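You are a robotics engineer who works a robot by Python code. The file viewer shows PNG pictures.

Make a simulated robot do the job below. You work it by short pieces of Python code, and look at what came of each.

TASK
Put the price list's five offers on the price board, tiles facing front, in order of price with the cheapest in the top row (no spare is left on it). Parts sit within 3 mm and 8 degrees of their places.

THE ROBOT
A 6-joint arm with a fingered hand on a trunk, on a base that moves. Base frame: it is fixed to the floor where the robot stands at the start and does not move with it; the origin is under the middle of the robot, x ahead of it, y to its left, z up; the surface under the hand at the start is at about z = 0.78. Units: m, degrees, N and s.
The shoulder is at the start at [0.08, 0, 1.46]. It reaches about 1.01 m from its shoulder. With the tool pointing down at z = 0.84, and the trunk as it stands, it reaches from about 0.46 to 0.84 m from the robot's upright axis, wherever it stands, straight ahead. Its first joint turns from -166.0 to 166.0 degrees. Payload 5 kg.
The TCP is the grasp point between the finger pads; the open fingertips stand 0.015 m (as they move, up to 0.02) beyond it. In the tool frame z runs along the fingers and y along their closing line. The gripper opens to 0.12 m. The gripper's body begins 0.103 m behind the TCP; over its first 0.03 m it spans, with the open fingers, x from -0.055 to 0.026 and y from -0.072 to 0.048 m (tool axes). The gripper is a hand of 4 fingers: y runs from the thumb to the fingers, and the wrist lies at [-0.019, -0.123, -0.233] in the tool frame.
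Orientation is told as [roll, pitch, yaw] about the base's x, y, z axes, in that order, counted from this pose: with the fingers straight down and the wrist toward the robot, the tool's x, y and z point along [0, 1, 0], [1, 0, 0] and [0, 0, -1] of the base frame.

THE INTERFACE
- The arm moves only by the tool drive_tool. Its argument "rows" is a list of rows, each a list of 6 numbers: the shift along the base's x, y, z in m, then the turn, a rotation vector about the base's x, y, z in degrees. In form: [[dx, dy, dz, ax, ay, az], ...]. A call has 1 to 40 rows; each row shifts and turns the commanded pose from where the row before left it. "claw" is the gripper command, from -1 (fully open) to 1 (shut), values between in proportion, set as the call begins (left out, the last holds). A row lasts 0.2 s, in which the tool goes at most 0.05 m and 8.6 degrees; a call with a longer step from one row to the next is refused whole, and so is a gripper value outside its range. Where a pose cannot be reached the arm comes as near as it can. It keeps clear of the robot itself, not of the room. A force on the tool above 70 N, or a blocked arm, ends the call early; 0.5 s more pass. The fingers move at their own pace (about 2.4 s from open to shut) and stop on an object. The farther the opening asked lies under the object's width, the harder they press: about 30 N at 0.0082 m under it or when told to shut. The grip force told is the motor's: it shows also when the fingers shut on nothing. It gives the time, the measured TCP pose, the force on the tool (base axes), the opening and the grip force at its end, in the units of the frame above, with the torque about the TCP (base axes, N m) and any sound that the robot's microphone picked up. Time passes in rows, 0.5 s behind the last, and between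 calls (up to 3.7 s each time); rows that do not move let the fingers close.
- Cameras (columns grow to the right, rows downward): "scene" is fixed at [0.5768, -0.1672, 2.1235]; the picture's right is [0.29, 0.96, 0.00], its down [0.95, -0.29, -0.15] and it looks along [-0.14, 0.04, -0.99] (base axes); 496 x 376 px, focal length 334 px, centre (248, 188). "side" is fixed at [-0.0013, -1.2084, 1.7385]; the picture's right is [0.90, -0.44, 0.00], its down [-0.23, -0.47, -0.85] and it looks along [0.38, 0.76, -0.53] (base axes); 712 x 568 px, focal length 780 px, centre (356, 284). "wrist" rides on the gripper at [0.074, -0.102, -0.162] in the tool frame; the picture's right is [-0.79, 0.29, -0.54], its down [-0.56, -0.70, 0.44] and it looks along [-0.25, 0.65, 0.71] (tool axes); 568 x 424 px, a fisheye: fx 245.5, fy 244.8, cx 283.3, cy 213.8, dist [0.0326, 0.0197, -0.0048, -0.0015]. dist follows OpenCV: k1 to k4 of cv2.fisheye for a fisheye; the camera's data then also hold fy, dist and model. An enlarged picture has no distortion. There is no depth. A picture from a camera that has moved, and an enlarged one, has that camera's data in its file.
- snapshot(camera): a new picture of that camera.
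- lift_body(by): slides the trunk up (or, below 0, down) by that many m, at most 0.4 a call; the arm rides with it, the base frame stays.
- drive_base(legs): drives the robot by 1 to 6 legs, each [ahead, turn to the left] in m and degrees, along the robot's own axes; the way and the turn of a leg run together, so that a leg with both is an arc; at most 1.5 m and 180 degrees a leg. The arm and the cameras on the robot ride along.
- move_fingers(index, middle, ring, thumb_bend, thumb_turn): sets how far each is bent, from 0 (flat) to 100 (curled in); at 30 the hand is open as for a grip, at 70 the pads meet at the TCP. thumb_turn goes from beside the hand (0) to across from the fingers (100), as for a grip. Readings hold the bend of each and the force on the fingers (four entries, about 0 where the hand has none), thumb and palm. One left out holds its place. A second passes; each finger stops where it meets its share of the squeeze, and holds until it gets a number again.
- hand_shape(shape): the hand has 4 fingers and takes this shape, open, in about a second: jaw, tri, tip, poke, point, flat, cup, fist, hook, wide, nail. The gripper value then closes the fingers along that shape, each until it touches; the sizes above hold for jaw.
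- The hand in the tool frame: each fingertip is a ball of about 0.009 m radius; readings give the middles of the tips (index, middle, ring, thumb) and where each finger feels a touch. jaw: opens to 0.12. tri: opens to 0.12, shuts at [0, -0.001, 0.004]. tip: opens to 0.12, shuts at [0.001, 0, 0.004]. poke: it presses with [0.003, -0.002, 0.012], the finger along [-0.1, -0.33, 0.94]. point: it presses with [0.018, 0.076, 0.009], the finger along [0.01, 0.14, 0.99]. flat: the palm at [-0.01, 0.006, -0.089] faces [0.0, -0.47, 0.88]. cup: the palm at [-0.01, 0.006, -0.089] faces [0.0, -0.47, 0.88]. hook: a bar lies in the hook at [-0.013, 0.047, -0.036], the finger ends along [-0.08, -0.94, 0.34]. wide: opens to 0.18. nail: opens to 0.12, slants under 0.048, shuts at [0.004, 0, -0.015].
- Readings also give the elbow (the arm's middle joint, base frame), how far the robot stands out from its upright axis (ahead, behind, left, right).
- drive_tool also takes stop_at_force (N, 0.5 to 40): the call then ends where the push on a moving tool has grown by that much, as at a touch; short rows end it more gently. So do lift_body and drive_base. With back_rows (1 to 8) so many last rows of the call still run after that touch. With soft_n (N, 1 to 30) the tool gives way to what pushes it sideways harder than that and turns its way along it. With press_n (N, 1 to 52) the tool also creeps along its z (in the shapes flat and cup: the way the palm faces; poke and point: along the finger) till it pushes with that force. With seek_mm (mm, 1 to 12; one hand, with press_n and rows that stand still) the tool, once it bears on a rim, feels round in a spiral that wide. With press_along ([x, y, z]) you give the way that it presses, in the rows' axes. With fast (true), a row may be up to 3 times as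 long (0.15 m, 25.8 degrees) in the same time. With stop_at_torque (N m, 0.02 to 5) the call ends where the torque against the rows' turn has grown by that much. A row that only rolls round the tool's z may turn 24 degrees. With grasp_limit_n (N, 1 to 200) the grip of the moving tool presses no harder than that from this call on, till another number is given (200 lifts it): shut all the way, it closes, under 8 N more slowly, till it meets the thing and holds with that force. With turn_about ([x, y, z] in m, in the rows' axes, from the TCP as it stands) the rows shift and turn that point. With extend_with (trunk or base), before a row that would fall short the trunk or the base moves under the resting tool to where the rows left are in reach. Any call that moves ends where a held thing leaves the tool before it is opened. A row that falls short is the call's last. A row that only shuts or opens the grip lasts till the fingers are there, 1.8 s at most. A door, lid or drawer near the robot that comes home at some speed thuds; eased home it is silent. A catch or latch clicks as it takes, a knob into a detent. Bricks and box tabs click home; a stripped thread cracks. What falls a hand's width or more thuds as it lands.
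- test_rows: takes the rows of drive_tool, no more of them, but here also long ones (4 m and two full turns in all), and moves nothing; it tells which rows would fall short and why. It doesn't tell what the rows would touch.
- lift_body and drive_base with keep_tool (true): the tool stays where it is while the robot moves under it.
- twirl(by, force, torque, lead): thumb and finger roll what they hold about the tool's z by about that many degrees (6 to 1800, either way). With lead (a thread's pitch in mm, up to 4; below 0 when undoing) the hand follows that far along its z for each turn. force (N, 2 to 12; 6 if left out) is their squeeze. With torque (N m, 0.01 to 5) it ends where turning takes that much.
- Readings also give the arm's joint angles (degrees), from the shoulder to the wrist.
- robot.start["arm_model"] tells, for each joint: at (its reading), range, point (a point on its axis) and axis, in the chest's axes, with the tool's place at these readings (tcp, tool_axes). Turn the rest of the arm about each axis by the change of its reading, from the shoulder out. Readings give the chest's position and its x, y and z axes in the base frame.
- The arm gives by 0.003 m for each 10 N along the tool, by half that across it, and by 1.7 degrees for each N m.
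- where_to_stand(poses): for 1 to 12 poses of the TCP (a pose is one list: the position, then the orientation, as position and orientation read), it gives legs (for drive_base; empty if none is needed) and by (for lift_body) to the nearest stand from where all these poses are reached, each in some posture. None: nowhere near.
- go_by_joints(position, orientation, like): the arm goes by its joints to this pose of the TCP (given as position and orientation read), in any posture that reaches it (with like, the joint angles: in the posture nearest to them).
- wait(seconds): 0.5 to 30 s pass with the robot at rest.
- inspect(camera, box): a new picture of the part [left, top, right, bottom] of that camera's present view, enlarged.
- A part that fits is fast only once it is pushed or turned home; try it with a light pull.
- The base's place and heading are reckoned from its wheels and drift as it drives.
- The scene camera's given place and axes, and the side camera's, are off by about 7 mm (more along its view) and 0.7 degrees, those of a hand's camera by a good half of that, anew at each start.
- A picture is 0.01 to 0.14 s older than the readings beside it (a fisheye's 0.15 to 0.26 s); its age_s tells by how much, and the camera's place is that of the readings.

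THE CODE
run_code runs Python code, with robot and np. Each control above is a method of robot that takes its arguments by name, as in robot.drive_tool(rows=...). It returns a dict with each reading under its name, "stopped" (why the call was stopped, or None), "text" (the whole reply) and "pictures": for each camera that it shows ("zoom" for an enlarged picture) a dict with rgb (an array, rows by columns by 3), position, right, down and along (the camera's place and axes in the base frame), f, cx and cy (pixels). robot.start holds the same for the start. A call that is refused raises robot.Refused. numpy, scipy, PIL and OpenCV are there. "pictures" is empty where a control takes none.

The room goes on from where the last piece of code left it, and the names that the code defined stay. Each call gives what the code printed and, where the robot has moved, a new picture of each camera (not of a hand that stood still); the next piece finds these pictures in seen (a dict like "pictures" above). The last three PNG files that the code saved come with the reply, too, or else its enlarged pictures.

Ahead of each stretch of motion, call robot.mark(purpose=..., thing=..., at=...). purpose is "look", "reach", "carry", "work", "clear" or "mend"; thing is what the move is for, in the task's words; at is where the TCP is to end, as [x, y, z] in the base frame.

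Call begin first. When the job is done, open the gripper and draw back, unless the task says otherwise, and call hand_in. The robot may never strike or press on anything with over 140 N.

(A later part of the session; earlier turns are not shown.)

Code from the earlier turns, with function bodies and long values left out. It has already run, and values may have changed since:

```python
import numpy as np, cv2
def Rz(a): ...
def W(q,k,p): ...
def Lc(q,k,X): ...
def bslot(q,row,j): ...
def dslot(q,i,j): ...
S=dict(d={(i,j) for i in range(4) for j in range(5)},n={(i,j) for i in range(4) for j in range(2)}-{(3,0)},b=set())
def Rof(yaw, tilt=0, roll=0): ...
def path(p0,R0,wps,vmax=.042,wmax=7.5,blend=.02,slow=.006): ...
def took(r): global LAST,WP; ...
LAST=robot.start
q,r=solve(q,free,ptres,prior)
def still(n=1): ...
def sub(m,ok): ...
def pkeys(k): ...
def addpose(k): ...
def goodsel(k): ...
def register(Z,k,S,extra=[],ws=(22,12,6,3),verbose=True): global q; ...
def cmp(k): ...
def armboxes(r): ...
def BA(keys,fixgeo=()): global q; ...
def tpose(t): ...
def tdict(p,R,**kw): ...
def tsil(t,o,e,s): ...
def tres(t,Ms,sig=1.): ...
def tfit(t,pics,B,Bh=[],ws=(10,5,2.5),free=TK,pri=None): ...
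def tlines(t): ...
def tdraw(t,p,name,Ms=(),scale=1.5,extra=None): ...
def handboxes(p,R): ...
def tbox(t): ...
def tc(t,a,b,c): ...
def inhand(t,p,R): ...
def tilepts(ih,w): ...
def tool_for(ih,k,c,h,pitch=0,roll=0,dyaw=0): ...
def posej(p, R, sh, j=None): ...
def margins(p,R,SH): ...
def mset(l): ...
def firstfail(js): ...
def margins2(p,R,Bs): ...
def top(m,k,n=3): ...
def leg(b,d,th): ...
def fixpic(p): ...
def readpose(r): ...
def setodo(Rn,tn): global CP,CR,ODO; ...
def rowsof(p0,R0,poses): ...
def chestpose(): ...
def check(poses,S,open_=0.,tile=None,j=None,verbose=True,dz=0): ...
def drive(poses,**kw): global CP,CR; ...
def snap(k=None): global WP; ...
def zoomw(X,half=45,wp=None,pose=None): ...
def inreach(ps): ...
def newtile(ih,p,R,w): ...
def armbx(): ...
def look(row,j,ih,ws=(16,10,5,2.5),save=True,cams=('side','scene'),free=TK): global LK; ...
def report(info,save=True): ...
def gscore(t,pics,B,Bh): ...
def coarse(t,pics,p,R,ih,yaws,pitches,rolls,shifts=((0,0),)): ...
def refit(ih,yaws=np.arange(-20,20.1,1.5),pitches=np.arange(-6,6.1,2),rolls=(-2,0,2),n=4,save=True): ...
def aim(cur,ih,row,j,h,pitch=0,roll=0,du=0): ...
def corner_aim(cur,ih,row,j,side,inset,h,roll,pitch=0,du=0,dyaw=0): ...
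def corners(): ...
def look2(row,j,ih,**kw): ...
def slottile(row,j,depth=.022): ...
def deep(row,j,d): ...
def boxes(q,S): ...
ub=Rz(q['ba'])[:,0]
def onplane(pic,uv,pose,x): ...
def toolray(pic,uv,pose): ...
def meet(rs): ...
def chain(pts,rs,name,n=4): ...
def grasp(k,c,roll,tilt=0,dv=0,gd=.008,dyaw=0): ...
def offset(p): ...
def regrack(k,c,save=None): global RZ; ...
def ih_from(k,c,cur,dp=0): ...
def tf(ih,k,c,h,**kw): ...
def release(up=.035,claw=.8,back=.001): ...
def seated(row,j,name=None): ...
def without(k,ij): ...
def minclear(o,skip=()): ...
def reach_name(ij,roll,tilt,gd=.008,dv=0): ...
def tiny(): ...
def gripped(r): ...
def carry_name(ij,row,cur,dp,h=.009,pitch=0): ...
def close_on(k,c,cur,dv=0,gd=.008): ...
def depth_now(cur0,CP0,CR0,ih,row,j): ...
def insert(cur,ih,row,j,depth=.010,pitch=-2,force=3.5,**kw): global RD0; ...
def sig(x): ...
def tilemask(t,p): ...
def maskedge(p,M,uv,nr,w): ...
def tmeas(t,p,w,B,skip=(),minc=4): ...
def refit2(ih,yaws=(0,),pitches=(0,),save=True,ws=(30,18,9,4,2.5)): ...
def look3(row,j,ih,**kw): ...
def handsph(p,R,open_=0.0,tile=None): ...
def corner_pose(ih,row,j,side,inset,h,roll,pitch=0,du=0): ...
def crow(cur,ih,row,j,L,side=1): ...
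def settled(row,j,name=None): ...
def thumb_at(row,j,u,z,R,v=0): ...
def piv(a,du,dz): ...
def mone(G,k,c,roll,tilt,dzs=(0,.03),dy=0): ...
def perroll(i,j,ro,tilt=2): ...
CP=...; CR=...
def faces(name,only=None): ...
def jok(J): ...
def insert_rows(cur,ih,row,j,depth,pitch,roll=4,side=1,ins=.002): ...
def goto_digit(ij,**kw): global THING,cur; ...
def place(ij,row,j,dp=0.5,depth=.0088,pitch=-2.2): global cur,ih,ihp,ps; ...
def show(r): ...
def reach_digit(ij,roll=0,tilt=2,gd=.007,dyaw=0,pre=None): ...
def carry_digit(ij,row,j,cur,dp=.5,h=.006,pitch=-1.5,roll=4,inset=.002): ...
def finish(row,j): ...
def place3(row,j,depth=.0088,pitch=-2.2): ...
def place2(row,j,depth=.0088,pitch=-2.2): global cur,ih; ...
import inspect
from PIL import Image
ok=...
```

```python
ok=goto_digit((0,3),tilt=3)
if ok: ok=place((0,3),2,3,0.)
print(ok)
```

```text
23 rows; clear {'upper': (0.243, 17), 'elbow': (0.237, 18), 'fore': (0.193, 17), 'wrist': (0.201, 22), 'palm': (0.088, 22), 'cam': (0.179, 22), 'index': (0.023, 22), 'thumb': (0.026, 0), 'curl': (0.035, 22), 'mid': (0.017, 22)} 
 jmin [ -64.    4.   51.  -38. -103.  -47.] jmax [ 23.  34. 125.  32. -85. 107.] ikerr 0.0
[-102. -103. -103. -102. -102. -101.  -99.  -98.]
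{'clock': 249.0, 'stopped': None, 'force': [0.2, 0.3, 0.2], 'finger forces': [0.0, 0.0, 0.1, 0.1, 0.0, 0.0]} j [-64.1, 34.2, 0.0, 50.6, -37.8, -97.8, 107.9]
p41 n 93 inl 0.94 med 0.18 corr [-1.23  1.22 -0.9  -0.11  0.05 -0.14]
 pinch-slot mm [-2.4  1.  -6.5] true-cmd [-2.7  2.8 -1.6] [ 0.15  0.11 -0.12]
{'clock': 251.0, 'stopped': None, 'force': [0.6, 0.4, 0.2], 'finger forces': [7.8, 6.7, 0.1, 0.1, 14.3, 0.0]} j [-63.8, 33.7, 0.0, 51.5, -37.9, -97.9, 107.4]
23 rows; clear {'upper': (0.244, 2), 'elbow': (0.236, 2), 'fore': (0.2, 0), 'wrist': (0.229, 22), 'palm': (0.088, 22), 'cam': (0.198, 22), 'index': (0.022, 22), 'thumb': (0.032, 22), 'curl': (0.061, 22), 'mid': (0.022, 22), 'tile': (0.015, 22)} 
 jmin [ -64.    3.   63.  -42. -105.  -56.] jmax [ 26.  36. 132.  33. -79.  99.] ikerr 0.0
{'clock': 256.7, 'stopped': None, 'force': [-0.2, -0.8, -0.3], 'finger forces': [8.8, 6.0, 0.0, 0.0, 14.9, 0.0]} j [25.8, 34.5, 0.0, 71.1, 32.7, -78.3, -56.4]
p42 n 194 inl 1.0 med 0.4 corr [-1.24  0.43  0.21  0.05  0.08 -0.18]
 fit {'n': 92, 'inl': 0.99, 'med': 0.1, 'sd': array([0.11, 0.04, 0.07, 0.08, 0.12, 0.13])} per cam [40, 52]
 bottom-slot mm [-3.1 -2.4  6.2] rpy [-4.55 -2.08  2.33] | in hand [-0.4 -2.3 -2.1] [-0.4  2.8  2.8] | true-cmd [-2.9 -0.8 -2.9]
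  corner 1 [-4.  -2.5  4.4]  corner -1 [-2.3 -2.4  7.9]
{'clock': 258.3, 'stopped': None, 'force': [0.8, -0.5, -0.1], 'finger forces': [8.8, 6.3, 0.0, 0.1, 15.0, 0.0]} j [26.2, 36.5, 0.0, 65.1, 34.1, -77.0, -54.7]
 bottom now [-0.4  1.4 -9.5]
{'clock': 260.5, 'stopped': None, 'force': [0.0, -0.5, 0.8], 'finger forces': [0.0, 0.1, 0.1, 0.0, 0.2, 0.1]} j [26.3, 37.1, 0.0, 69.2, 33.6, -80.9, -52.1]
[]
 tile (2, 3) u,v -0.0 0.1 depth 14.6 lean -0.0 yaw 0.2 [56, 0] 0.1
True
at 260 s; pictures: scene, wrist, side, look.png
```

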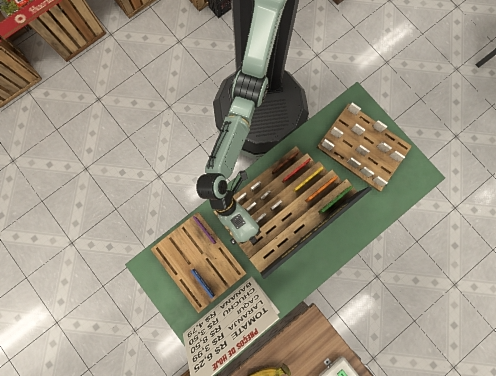

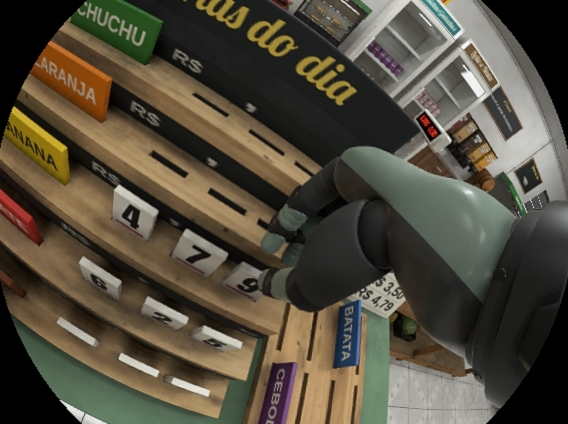

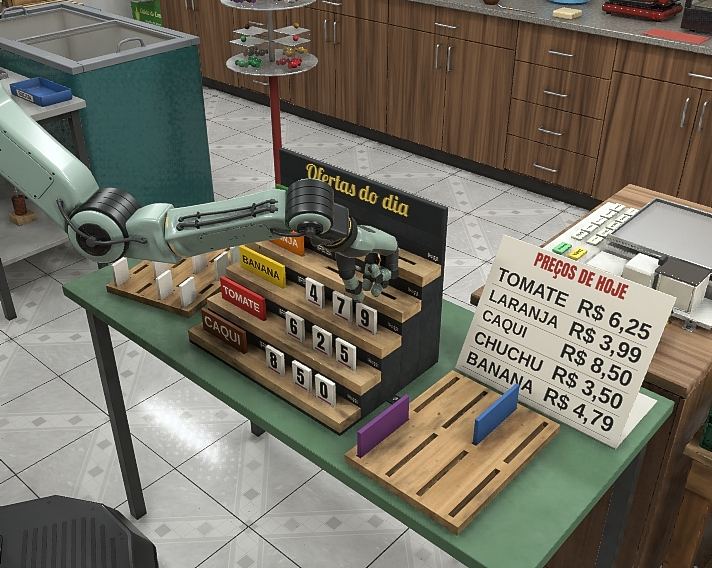

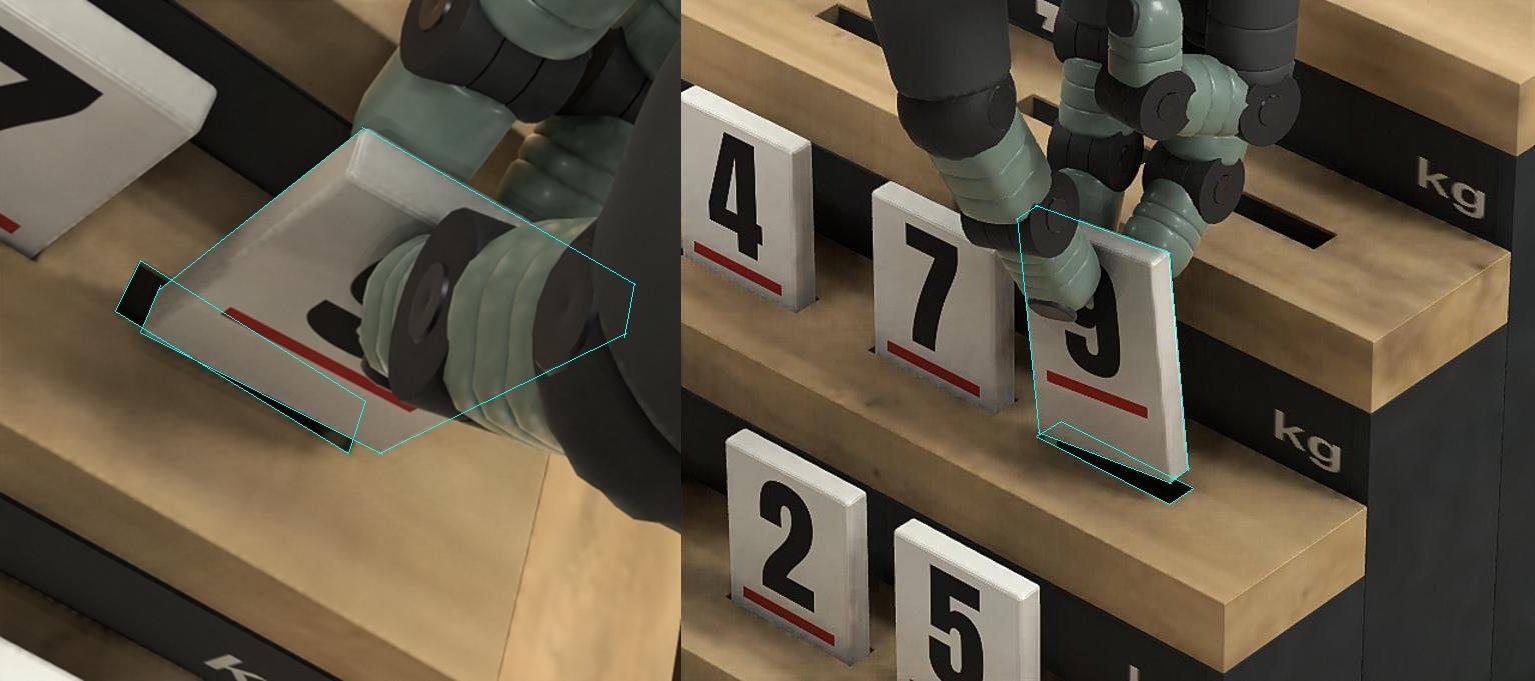

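```python
ok=goto_digit((1,4),tilt=3,roll=2)
if ok: ok=place((1,4),3,1,0.)
print(ok)
```

```text
24 rows; clear {'upper': (0.241, 18), 'elbow': (0.239, 18), 'fore': (0.193, 23), 'wrist': (0.178, 23), 'palm': (0.086, 23), 'cam': (0.178, 23), 'index': (0.027, 0), 'thumb': (0.026, 0), 'curl': (0.033, 23), 'mid': (0.025, 22)} 
 jmin [-57.   4.  31. -40. -97. -51.] jmax [ 26.  44. 126.  33. -82. 109.] ikerr 0.0
[-97. -96. -95. -93. -91. -89. -86. -85.]
{'clock': 265.7, 'stopped': None, 'force': [-0.3, -0.6, 0.4], 'finger forces': [0.1, 0.1, 0.0, 0.1, 0.0, 0.0]} j [-57.2, 44.3, 0.0, 31.3, -39.8, -84.8, 109.5]
p43 n 66 inl 0.85 med 0.33 corr [-0.98  1.31 -0.26 -0.13  0.25 -0.3 ]
 pinch-slot mm [-2.7 -0.  -8.1] true-cmd [-3.7  2.5 -3. ] [-0.13  0.09 -0.12]
{'clock': 267.2, 'stopped': None, 'force': [0.9, 0.4, -0.6], 'finger forces': [7.7, 5.0, 0.1, 0.0, 12.7, 0.1]} j [-56.9, 43.8, 0.0, 32.4, -39.8, -85.1, 108.9]
19 rows; clear {'upper': (0.241, 3), 'elbow': (0.239, 3), 'fore': (0.201, 3), 'wrist': (0.204, 18), 'palm': (0.049, 18), 'cam': (0.18, 18), 'index': (0.021, 18), 'thumb': (0.037, 18), 'curl': (0.05, 18), 'mid': (0.021, 18), 'tile': (0.014, 18)} 
 jmin [ -57.   12.   50.  -40. -102.  -38.] jmax [ 13.  39. 130.  27. -86.  98.] ikerr 0.0
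{'clock': 272.2, 'stopped': None, 'force': [0.4, 0.3, -1.2], 'finger forces': [7.9, 6.2, 0.0, 0.1, 14.0, 0.0]} j [13.4, 27.9, 0.0, 91.0, 26.8, -85.3, -38.6]
p44 n 114 inl 1.0 med 0.18 corr [-0.23  0.22  0.74  0.04  0.1  -0.08]
 fit {'n': 89, 'inl': 0.97, 'med': 0.17, 'sd': array([0.17, 0.05, 0.07, 0.1 , 0.21, 0.24])} per cam [38, 51]
 bottom-slot mm [ 0.3 -2.4  5.8] rpy [-5.15 -1.47  3.1 ] | in hand [ 0.2 -0.4 -3.2] [-3.1  3.7  3.5] | true-cmd [-1.8  0.7 -3.9]
  corner 1 [-0.8 -2.5  3.8]  corner -1 [ 1.4 -2.3  7.7]
{'clock': 273.8, 'stopped': None, 'force': [0.1, 0.1, -0.5], 'finger forces': [7.8, 6.4, 0.1, 0.1, 14.1, 0.1]} j [14.9, 28.0, 0.0, 87.8, 29.5, -83.7, -36.1]
 bottom now [-1.8 -0.8 -8.4]
{'clock': 276.0, 'stopped': None, 'force': [-0.7, 0.4, -1.2], 'finger forces': [0.0, 0.0, 0.0, 0.0, 0.0, 0.1]} j [15.0, 29.4, 0.0, 90.8, 29.3, -87.6, -34.0]
[]
 tile (3, 1) u,v -0.0 0.2 depth 14.7 lean -0.1 yaw -0.1 [57, 0] 0.1
True
at 276 s; pictures: scene, wrist, side, look.png
```

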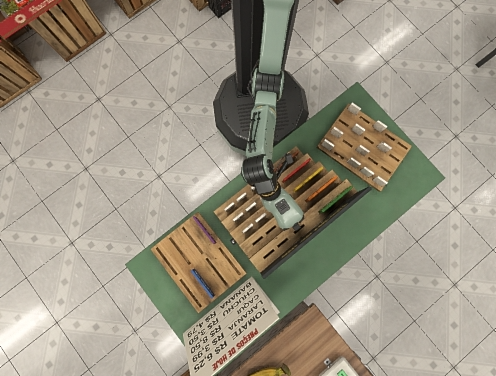

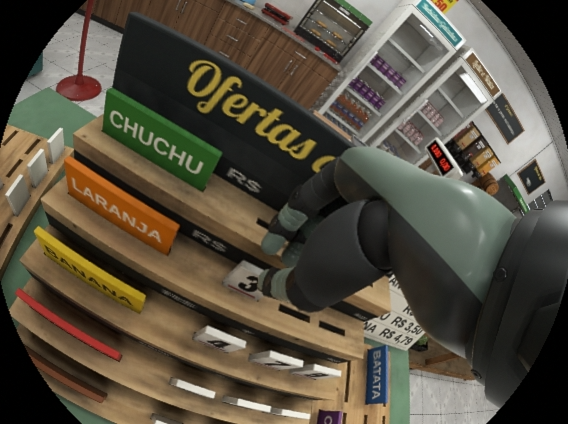

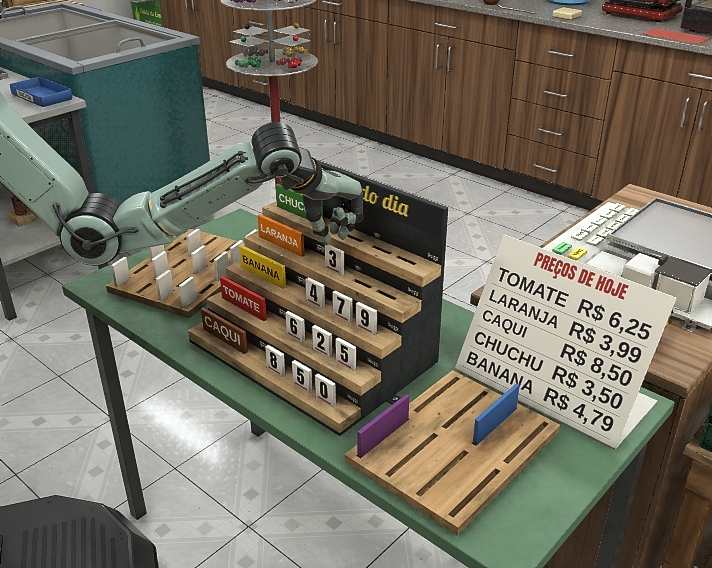

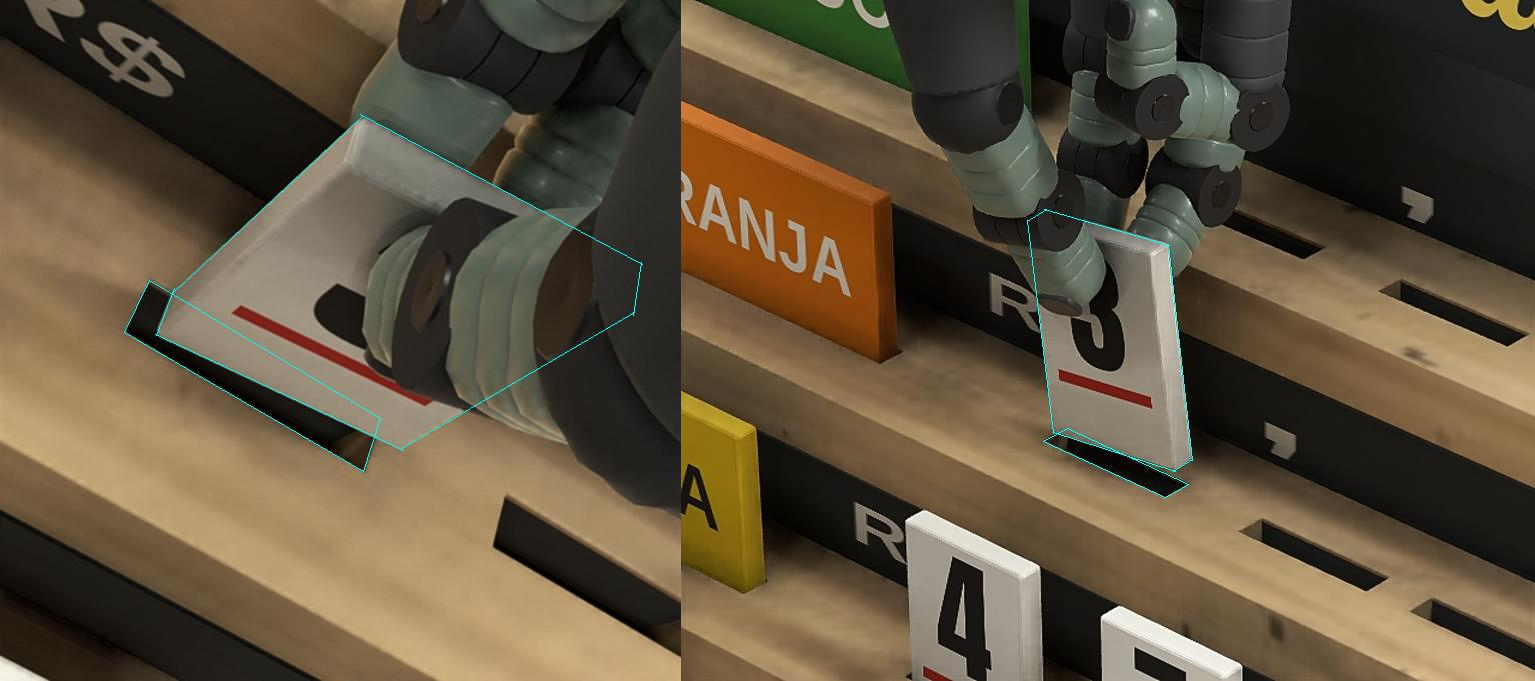

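```python
ok=goto_digit((1,1),tilt=2)
if ok: ok=place((1,1),3,2,.5)
print(ok)
```

```text
19 rows; clear {'upper': (0.253, 3), 'elbow': (0.24, 3), 'fore': (0.163, 18), 'wrist': (0.169, 18), 'palm': (0.055, 0), 'cam': (0.151, 18), 'index': (0.028, 0), 'thumb': (0.027, 0), 'curl': (0.042, 18), 'mid': (0.026, 0)} 
 jmin [ -61.    6.   88.  -39. -108.  -33.] jmax [ 14.  30. 126.  28. -88.  97.] ikerr 0.0
[-104. -105. -106. -108. -108. -108. -107. -106.]
{'clock': 280.2, 'stopped': None, 'force': [-0.2, 0.5, -0.1], 'finger forces': [0.0, 0.0, 0.1, 0.0, 0.0, 0.1]} j [-61.1, 10.4, 0.0, 87.6, -39.2, -106.2, 97.4]
p45 n 154 inl 0.79 med 0.36 corr [-1.4   3.09  0.9  -0.12  0.01 -0.23]
 pinch-slot mm [-2.5 -0.9 -8.1] true-cmd [-4.5  2.6 -2. ] [-0.07 -0.07 -0.32]
{'clock': 281.7, 'stopped': None, 'force': [-0.1, -0.6, 0.4], 'finger forces': [6.2, 6.0, 0.1, 0.0, 12.3, 0.1]} j [-60.8, 10.3, 0.0, 88.0, -39.2, -106.1, 96.9]
21 rows; clear {'upper': (0.251, 13), 'elbow': (0.239, 14), 'fore': (0.186, 0), 'wrist': (0.203, 20), 'palm': (0.049, 20), 'cam': (0.179, 20), 'index': (0.022, 20), 'thumb': (0.038, 20), 'curl': (0.051, 20), 'mid': (0.022, 20), 'tile': (0.015, 20)} 
 jmin [ -60.    6.   80.  -40. -109.  -45.] jmax [ 18.  38. 131.  28. -83.  88.] ikerr 0.0
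{'clock': 287.0, 'stopped': None, 'force': [0.6, 0.8, -0.9], 'finger forces': [7.5, 6.8, 0.1, 0.0, 14.5, 0.0]} j [17.9, 34.6, 0.0, 79.8, 28.0, -82.3, -45.5]
p46 n 128 inl 1.0 med 0.21 corr [-0.23  2.35  0.53  0.01  0.02 -0.14]
 fit {'n': 90, 'inl': 0.99, 'med': 0.1, 'sd': array([0.14, 0.04, 0.07, 0.08, 0.15, 0.15])} per cam [40, 50]
 bottom-slot mm [-0.8 -0.9  8.2] rpy [-3.95 -0.91  0.24] | in hand [ 0.9  0.5 -3.4] [-0.   4.   0.6] | true-cmd [-2.7  0.9 -2.6]
  corner 1 [-0.9 -1.   6.7]  corner -1 [-0.8 -0.9  9.7]
{'clock': 288.6, 'stopped': None, 'force': [1.8, 0.3, -0.4], 'finger forces': [7.8, 6.8, 0.0, 0.0, 14.4, 0.0]} j [19.5, 35.2, 0.0, 75.0, 32.1, -80.7, -46.5]
 bottom now [-0.8  0.5 -6.4]
{'clock': 290.6, 'stopped': None, 'force': [-0.8, -0.3, 0.4], 'finger forces': [0.0, 0.0, 0.0, 0.0, 0.1, 0.1]} j [19.6, 36.4, 0.0, 77.9, 31.9, -84.2, -44.4]
[]
 tile (3, 2) u,v 0.0 -0.3 depth 14.8 lean 0.2 yaw 0.1 [53, 0] 0.06
True
at 291 s; pictures: scene, wrist, side, look.png
```

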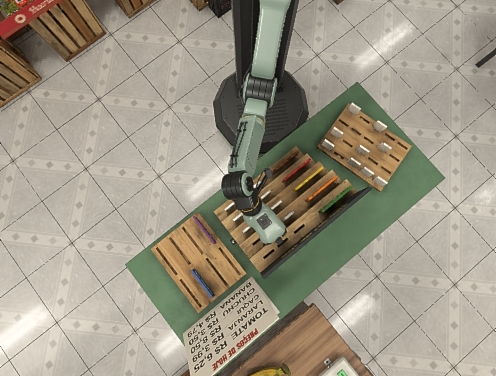

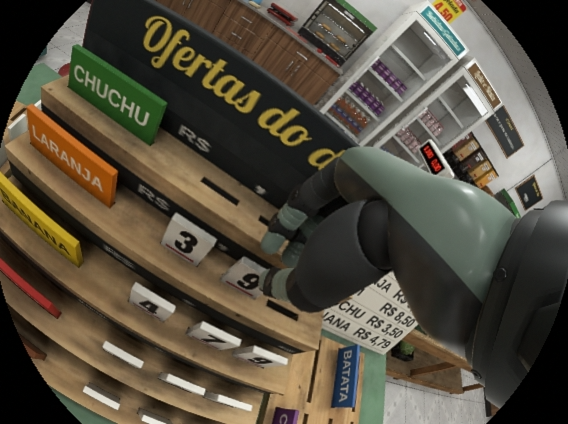

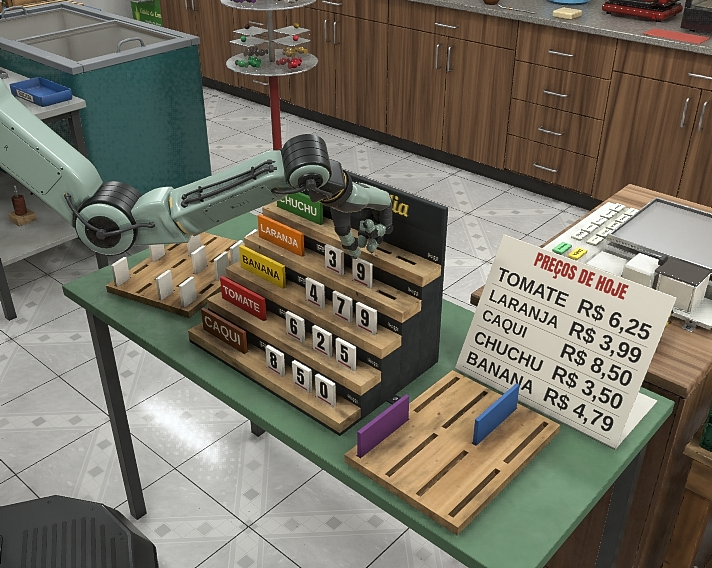

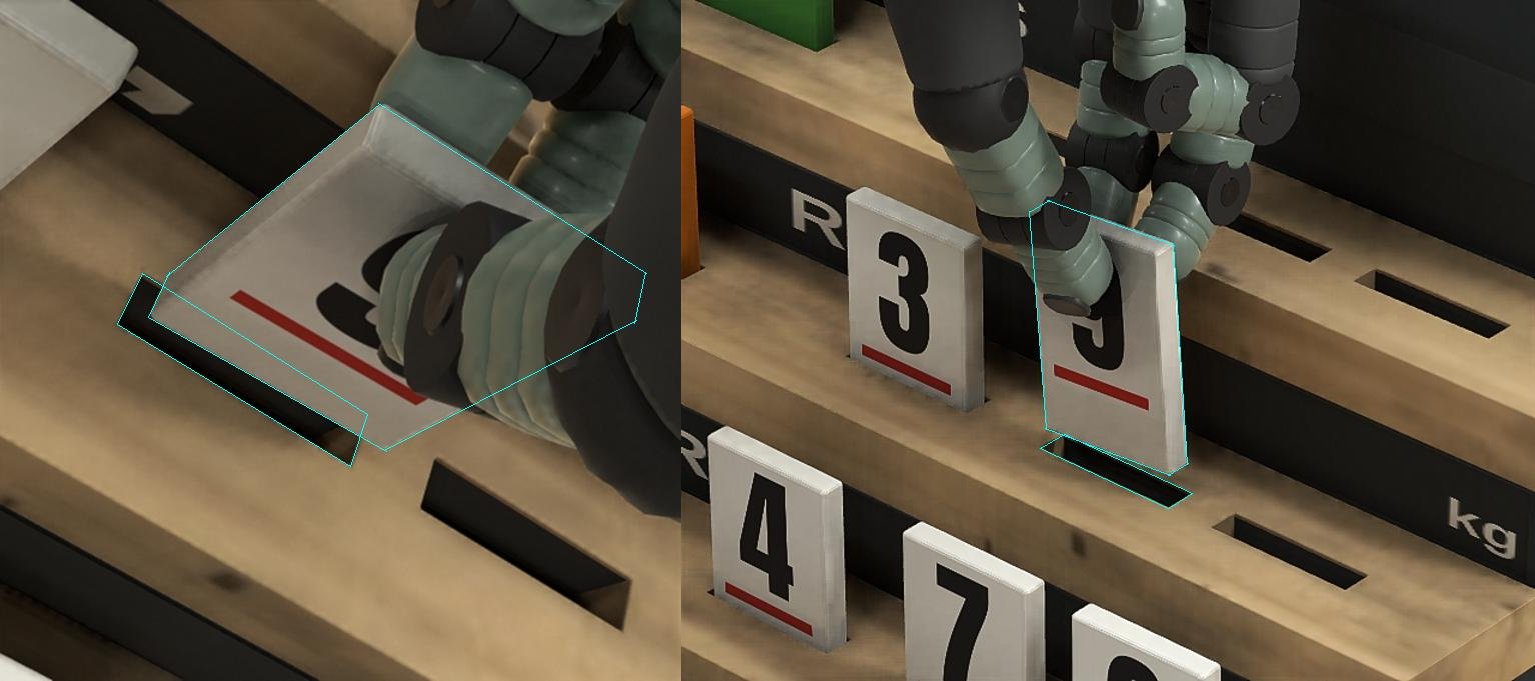

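```python
ok=goto_digit((3,2),tilt=4)
if ok: ok=place((3,2),3,3,-.4)
print(ok)
```

```text
19 rows; clear {'upper': (0.252, 5), 'elbow': (0.241, 4), 'fore': (0.162, 18), 'wrist': (0.15, 18), 'palm': (0.055, 0), 'cam': (0.142, 18), 'index': (0.024, 17), 'thumb': (0.023, 18), 'curl': (0.054, 0), 'mid': (0.025, 0)} 
 jmin [ -45.    9.   77.  -41. -102.  -43.] jmax [ 19.  36. 125.  31. -85.  87.] ikerr 0.0
[-100.  -98.  -97.  -96.  -96.  -96.  -94.  -94.]
{'clock': 295.0, 'stopped': None, 'force': [-0.6, -1.0, 0.2], 'finger forces': [0.0, 0.1, 0.0, 0.0, 0.0, 0.0]} j [-45.5, 17.2, 0.0, 77.3, -41.2, -93.2, 87.0]
p47 n 39 inl 0.92 med 0.4 corr [-3.63  0.15  1.61  0.   -0.22  0.2 ]
 pinch-slot mm [ 0.6 -1.3 -8.4] true-cmd [-3.6  0.  -3. ] [ 0.15 -0.43  0.47]
{'clock': 297.0, 'stopped': None, 'force': [-0.7, 0.5, 0.8], 'finger forces': [6.7, 8.2, 0.0, 0.0, 14.8, 0.0]} j [-45.5, 17.2, 0.0, 77.7, -41.2, -93.5, 86.7]
20 rows; clear {'upper': (0.253, 10), 'elbow': (0.24, 11), 'fore': (0.182, 0), 'wrist': (0.194, 0), 'palm': (0.05, 19), 'cam': (0.181, 19), 'index': (0.021, 19), 'thumb': (0.035, 19), 'curl': (0.051, 19), 'mid': (0.022, 19), 'tile': (0.015, 19)} 
 jmin [ -45.   10.   66.  -41. -101.  -52.] jmax [ 22.  44. 130.  32. -79.  79.] ikerr 0.0
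{'clock': 302.1, 'stopped': None, 'force': [0.2, -0.3, -0.6], 'finger forces': [7.3, 8.1, 0.0, 0.0, 15.4, 0.1]} j [22.1, 42.0, 0.0, 65.6, 32.2, -78.4, -52.8]
p48 n 204 inl 1.0 med 0.4 corr [-0.66  0.18 -0.46  0.02  0.04 -0.14]
 fit {'n': 91, 'inl': 0.97, 'med': 0.14, 'sd': array([0.15, 0.04, 0.08, 0.09, 0.17, 0.15])} per cam [41, 50]
 bottom-slot mm [-1.1 -0.6  7.2] rpy [-1.78 -2.85 -2.3 ] | in hand [ 0.5 -1.6 -2.5] [ 1.2  3.3 -2.8] | true-cmd [-3.6 -0.2 -2.4]
  corner 1 [-0.2 -0.6  6.5]  corner -1 [-2.  -0.5  7.8]
{'clock': 303.8, 'stopped': None, 'force': [-0.5, -0.2, -0.7], 'finger forces': [7.3, 8.1, 0.1, 0.0, 15.3, 0.0]} j [22.4, 43.8, 0.0, 59.5, 34.2, -77.5, -56.5]
 bottom now [-0.   0.6 -8.7]
{'clock': 306.0, 'stopped': None, 'force': [1.1, -0.7, 0.1], 'finger forces': [0.0, 0.0, 0.0, 0.1, 0.1, 0.0]} j [22.5, 44.3, 0.0, 63.5, 33.7, -81.2, -53.9]
[]
 tile (3, 3) u,v -0.0 0.5 depth 15.0 lean -0.0 yaw 0.0 [54, 0] 0.09
True
at 306 s; pictures: scene, wrist, side, look.png
```

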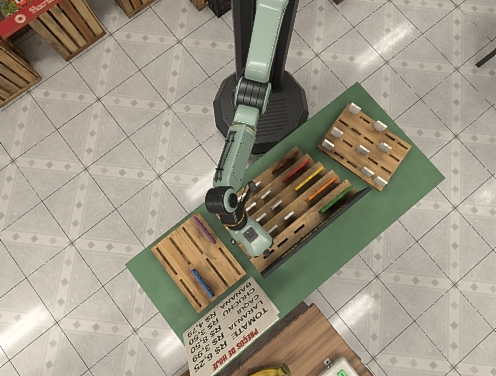

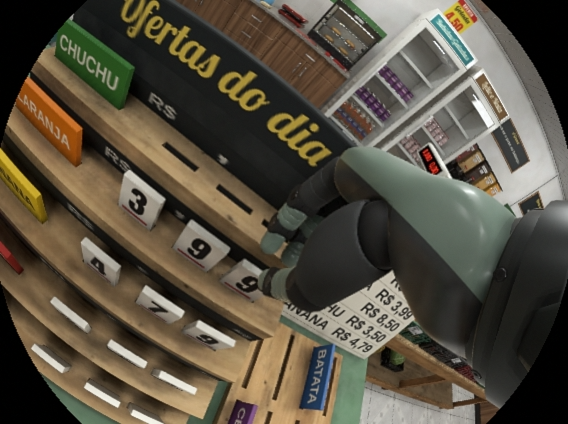

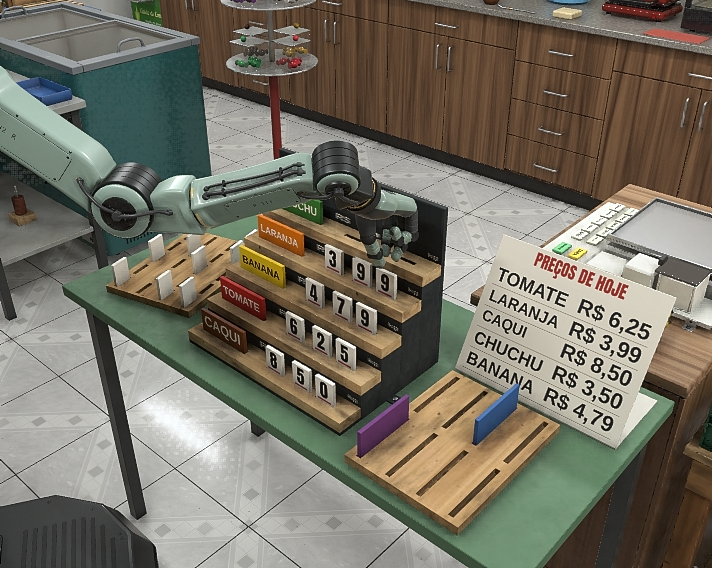

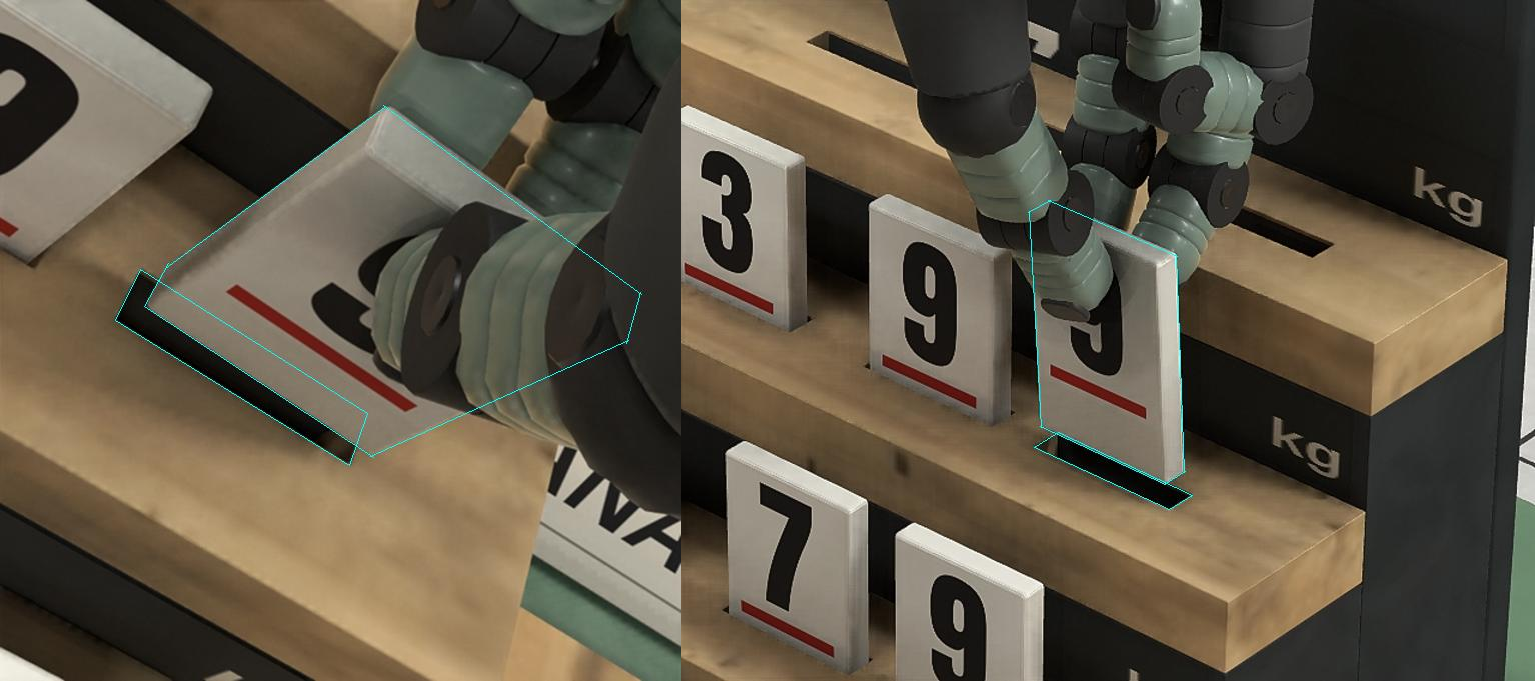

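```python
print({k:v for k,v in LAST.items() if k not in('text','pictures')})
print(Lc(q,'b',CP+offset(CP)).round(4))
SHAPE='tip';PC=np.array([.0013,-.0012,.0042])
def pre_top(roll=2):
    c=Lc(q,'b',CP)
    return [(W(q,'b',[.165,c[1]+.07,max(c[2]+.012,.25)]),Rof(q['ba']-4,4,roll)),(W(q,'b',[.155,.33,.255]),Rof(q['ba']-14,4,roll)),(W(q,'b',[.14,.48,.235]),Rof(-18,4,roll))]
for ij in[(3,3),(3,4),(2,2)]:
    ps,pg,ok=reach_digit(ij,roll=2,tilt=12,dyaw=-4,pre=pre_top());print(ij,ok,inreach(ps))
ps,pg,ok=reach_digit((3,3),roll=2,tilt=12,dyaw=-4,pre=pre_top())
_=check([(CP,CR)]+ps[:10],S,.056)
def carry_top(ij,j,cur,dp=-2,h=.007,pitch=-6.5,roll=5,inset=.002,commit=True):
    ihp=ih_from('d',dslot(q,*ij),cur,dp);c=bslot(q,4,j)[0];S_=without('d',ij)
    end=corner_pose(ihp,4,j,1,inset,h,roll,pitch)
    p0,R0=(CP,CR) if commit else (cur[0]-offset(cur[0]),cur[1])
    wp=[(p0+[0,0,.027],R0),(p0+[0,0,.085],Rz(10)@R0),tf(ihp,'b',[.16,.47,.2],.005,dyaw=-32,pitch=-2),tf(ihp,'b',[.2,.34,.2],.032,dyaw=-9,pitch=-4),tf(ihp,'b',[.222,c[1]+.035,.2],.034,pitch=pitch,roll=-roll/2),(end[0]+[0,0,.014]-ub*.005,end[1]),end]
    ps=path(p0,R0,wp,blend=.022);o,J,e=check([(p+offset(p),R) for p,R in ps[2:]],S_,0,tilepts(ihp,.044))
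    if commit: S['d'].discard(ij)
    return ps,ihp,minclear(o)>.003 and jok(J) and e<1e-3
for ij,j in[((3,3),1),((3,4),2),((2,2),3)]:
    g=grasp('d',dslot(q,*ij),2,12,0,.007,-4);print(ij,carry_top(ij,j,g,commit=False)[2])
```

```text
{'stopped': None, 'clock': 306.0, 'position': [0.5906, -0.1313, 1.0423], 'orientation': [-1.8, -5.5, 24.6], 'force': [1.1, -0.7, 0.1], 'moment': [0.02, -0.02, -0.01], 'grip_width': 0.012, 'finger_force': 0.0, 'shape': 'tri', 'bend': [66.0, 65.0, 95.0, 66.0, 100.0], 'finger forces': [0.0, 0.0, 0.0, 0.1, 0.1, 0.0], 'fingertips': [[0.0116, 0.0141, 0.0055], [-0.0105, 0.016, 0.005], [-0.033, -0.0082, -0.0653], [0.0001, -0.0156, 0.004]], 'joint angles': [22.5, 44.3, 0.0, 63.5, 33.7, -81.2, -53.9], 'elbow': [0.1784, -0.0243, 1.1953], "joints allow a turn about the tool's z of": [150.0, -30.0], 'trunk travel left (down, up)': [-0.739, 0.101], 'robot x, y, heading': [-0.1641, 0.151, -9.4], 'stands out': [0.854, 0.296, 0.338, 0.338], 'chest position': [-0.1671, 0.1509, 1.4601], 'chest axes': [[0.9869, -0.1613, -0.0001], [0.1613, 0.9869, 0.0001], [0.0001, -0.0001, 1.0]]}
[0.1947 0.0605 0.2339]
22 rows; clear {'upper': (0.242, 18), 'elbow': (0.237, 18), 'fore': (0.153, 21), 'wrist': (0.124, 21), 'palm': (0.052, 0), 'cam': (0.137, 21), 'index': (0.026, 0), 'thumb': (0.026, 0), 'curl': (0.046, 0)} 
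 jmin [-49.   6.  55. -49. -97. -52.] jmax [ 22.  44. 128.  33. -82. 100.] ikerr 0.0
[-94. -93. -93. -92. -92. -92. -91. -90.]
(3, 3) True True
23 rows; clear {'upper': (0.243, 17), 'elbow': (0.236, 17), 'fore': (0.156, 22), 'wrist': (0.134, 22), 'palm': (0.052, 0), 'cam': (0.149, 22), 'index': (0.026, 0), 'thumb': (0.026, 0), 'curl': (0.032, 22)} 
 jmin [-48.   7.   7. -51. -97. -52.] jmax [ 22.  54. 128.  33. -75. 118.] ikerr 0.0013
[-92. -91. -89. -87. -86. -84. -80. -75.]
(3, 4) False True
22 rows; clear {'upper': (0.247, 20), 'elbow': (0.243, 6), 'fore': (0.145, 21), 'wrist': (0.131, 21), 'palm': (0.052, 0), 'cam': (0.137, 21), 'index': (0.026, 0), 'thumb': (0.026, 0), 'curl': (0.046, 0)} 
 jmin [ -56.    6.   64.  -48. -101.  -52.] jmax [ 22.  44. 128.  33. -82. 101.] ikerr 0.0
[ -96.  -97.  -99. -100. -101. -101. -100. -100.]
(2, 2) True True
22 rows; clear {'upper': (0.242, 18), 'elbow': (0.237, 18), 'fore': (0.153, 21), 'wrist': (0.124, 21), 'palm': (0.052, 0), 'cam': (0.137, 21), 'index': (0.026, 0), 'thumb': (0.026, 0), 'curl': (0.046, 0)} 
 jmin [-49.   6.  55. -49. -97. -52.] jmax [ 22.  44. 128.  33. -82. 100.] ikerr 0.0
[-94. -93. -93. -92. -92. -92. -91. -90.]
11 rows; clear {'upper': (0.259, 7), 'elbow': (0.243, 7), 'fore': (0.217, 0), 'wrist': (0.207, 0), 'palm': (0.049, 0), 'cam': (0.182, 0), 'index': (0.005, 0), 'thumb': (0.057, 0), 'curl': (0.043, 0)} 
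 jmin [ -4.  12.  62.   7. -95. -54.] jmax [ 22.  45. 123.  33. -81.  -4.] ikerr 0.0
17 rows; clear {'upper': (0.241, 0), 'elbow': (0.237, 0), 'fore': (0.177, 0), 'wrist': (0.165, 0), 'palm': (0.055, 16), 'cam': (0.172, 16), 'index': (0.009, 16), 'thumb': (0.037, 16), 'curl': (0.012, 16), 'tile': (0.007, 16)} 
 jmin [-49.   6.  66. -49. -94. -35.] jmax [ 12.  29. 130.  30. -76.  92.] ikerr 0.0
(3, 3) True
20 rows; clear {'upper': (0.243, 2), 'elbow': (0.238, 2), 'fore': (0.194, 0), 'wrist': (0.171, 0), 'palm': (0.055, 19), 'cam': (0.172, 19), 'index': (0.009, 19), 'thumb': (0.037, 19), 'curl': (0.012, 19), 'tile': (0.007, 19)} 
 jmin [-48.   7.  44. -49. -91. -42.] jmax [ 17.  40. 130.  34. -74.  99.] ikerr 0.0
(3, 4) True
20 rows; clear {'upper': (0.251, 0), 'elbow': (0.242, 12), 'fore': (0.168, 0), 'wrist': (0.173, 0), 'palm': (0.055, 19), 'cam': (0.172, 19), 'index': (0.009, 19), 'thumb': (0.037, 19), 'curl': (0.012, 19), 'tile': (0.007, 19)} 
 jmin [ -57.    5.   68.  -51. -103.  -48.] jmax [ 21.  43. 130.  37. -71.  93.] ikerr 0.0
(2, 2) True
at 306 s; pictures: scene, wrist, side
```

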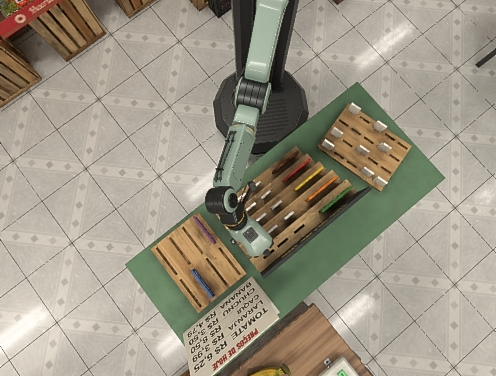

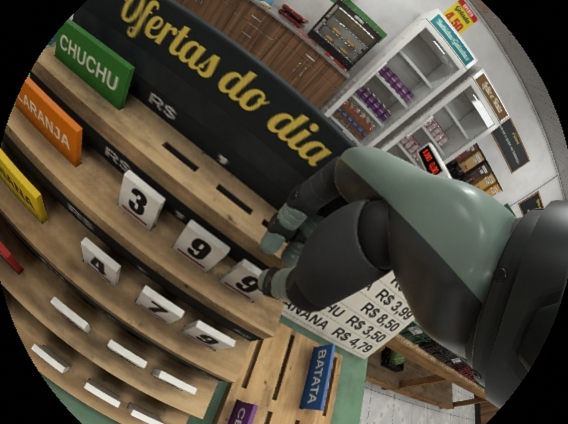

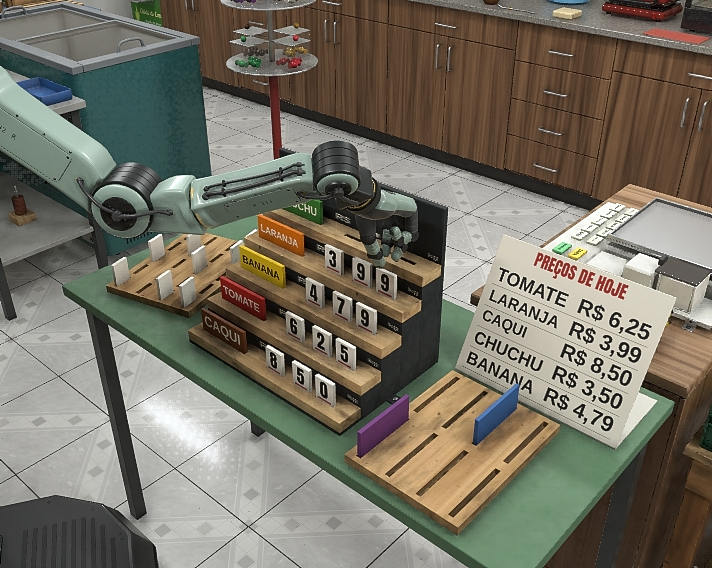

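```python
THING='digit tile 3';ij=(3,3)
pre=pre_top()
robot.mark(purpose='reach',thing=THING,at=[float(x) for x in grasp('d',dslot(q,*ij),2,12,0,.007,-4)[0]])
r=drive(path(CP,CR,[pre[0]],slow=.012));show(r)
r=took(robot.hand_shape(shape='tip'));print(r['bend'],r['fingertips'],r['finger forces'])
ok=goto_digit(ij,roll=2,tilt=12,dyaw=-4,pre=pre[1:])
print(ok,LAST['bend'],LAST['fingertips'],LAST['grip_width'])
```

```text
{'clock': 307.3, 'stopped': None, 'force': [0.0, 0.7, 0.2], 'finger forces': [0.0, 0.0, 0.1, 0.0, 0.0, 0.0]} j [20.6, 34.1, 0.0, 85.6, 30.3, -90.3, -38.6]
[31.0, 92.0, 95.0, 31.0, 98.0] [[0.0017, 0.0679, 0.004], [-0.0121, -0.0036, -0.0535], [-0.033, -0.0082, -0.0653], [0.0007, -0.0701, 0.0029]] [0.0, 0.0, 0.1, 0.0, 0.0, 0.0]
20 rows; clear {'upper': (0.242, 16), 'elbow': (0.237, 16), 'fore': (0.153, 19), 'wrist': (0.124, 19), 'palm': (0.079, 13), 'cam': (0.137, 19), 'index': (0.033, 18), 'thumb': (0.031, 18), 'curl': (0.051, 19)} 
 jmin [-49.   6.  55. -49. -97. -37.] jmax [ 20.  34. 128.  30. -90. 100.] ikerr 0.0
[-94. -93. -93. -92. -92. -92. -91. -90.]
{'clock': 312.8, 'stopped': None, 'force': [-0.7, 0.0, -1.0], 'finger forces': [0.0, 0.1, 0.0, 0.0, 0.0, 0.1]} j [-48.8, 29.1, 0.0, 55.0, -49.0, -89.8, 100.6]
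p49 n 42 inl 0.95 med 0.14 corr [-0.76  2.12 -3.77 -0.67  0.   -0.36]
 pinch-slot mm [-0.5  0.2 -9.9] true-cmd [-2.4  1.1 -4.6] [-0.57 -0.27  0.05]
True [61.0, 93.0, 95.0, 61.0, 100.0] [[0.001, 0.0216, 0.0053], [-0.0111, -0.0052, -0.0555], [-0.0325, -0.0085, -0.0647], [-0.0003, -0.0233, 0.0028]] 0.0259
at 313 s; pictures: scene, wrist, side, 877_zoom.png, 878_zoom.png, 879_zoom.png
```

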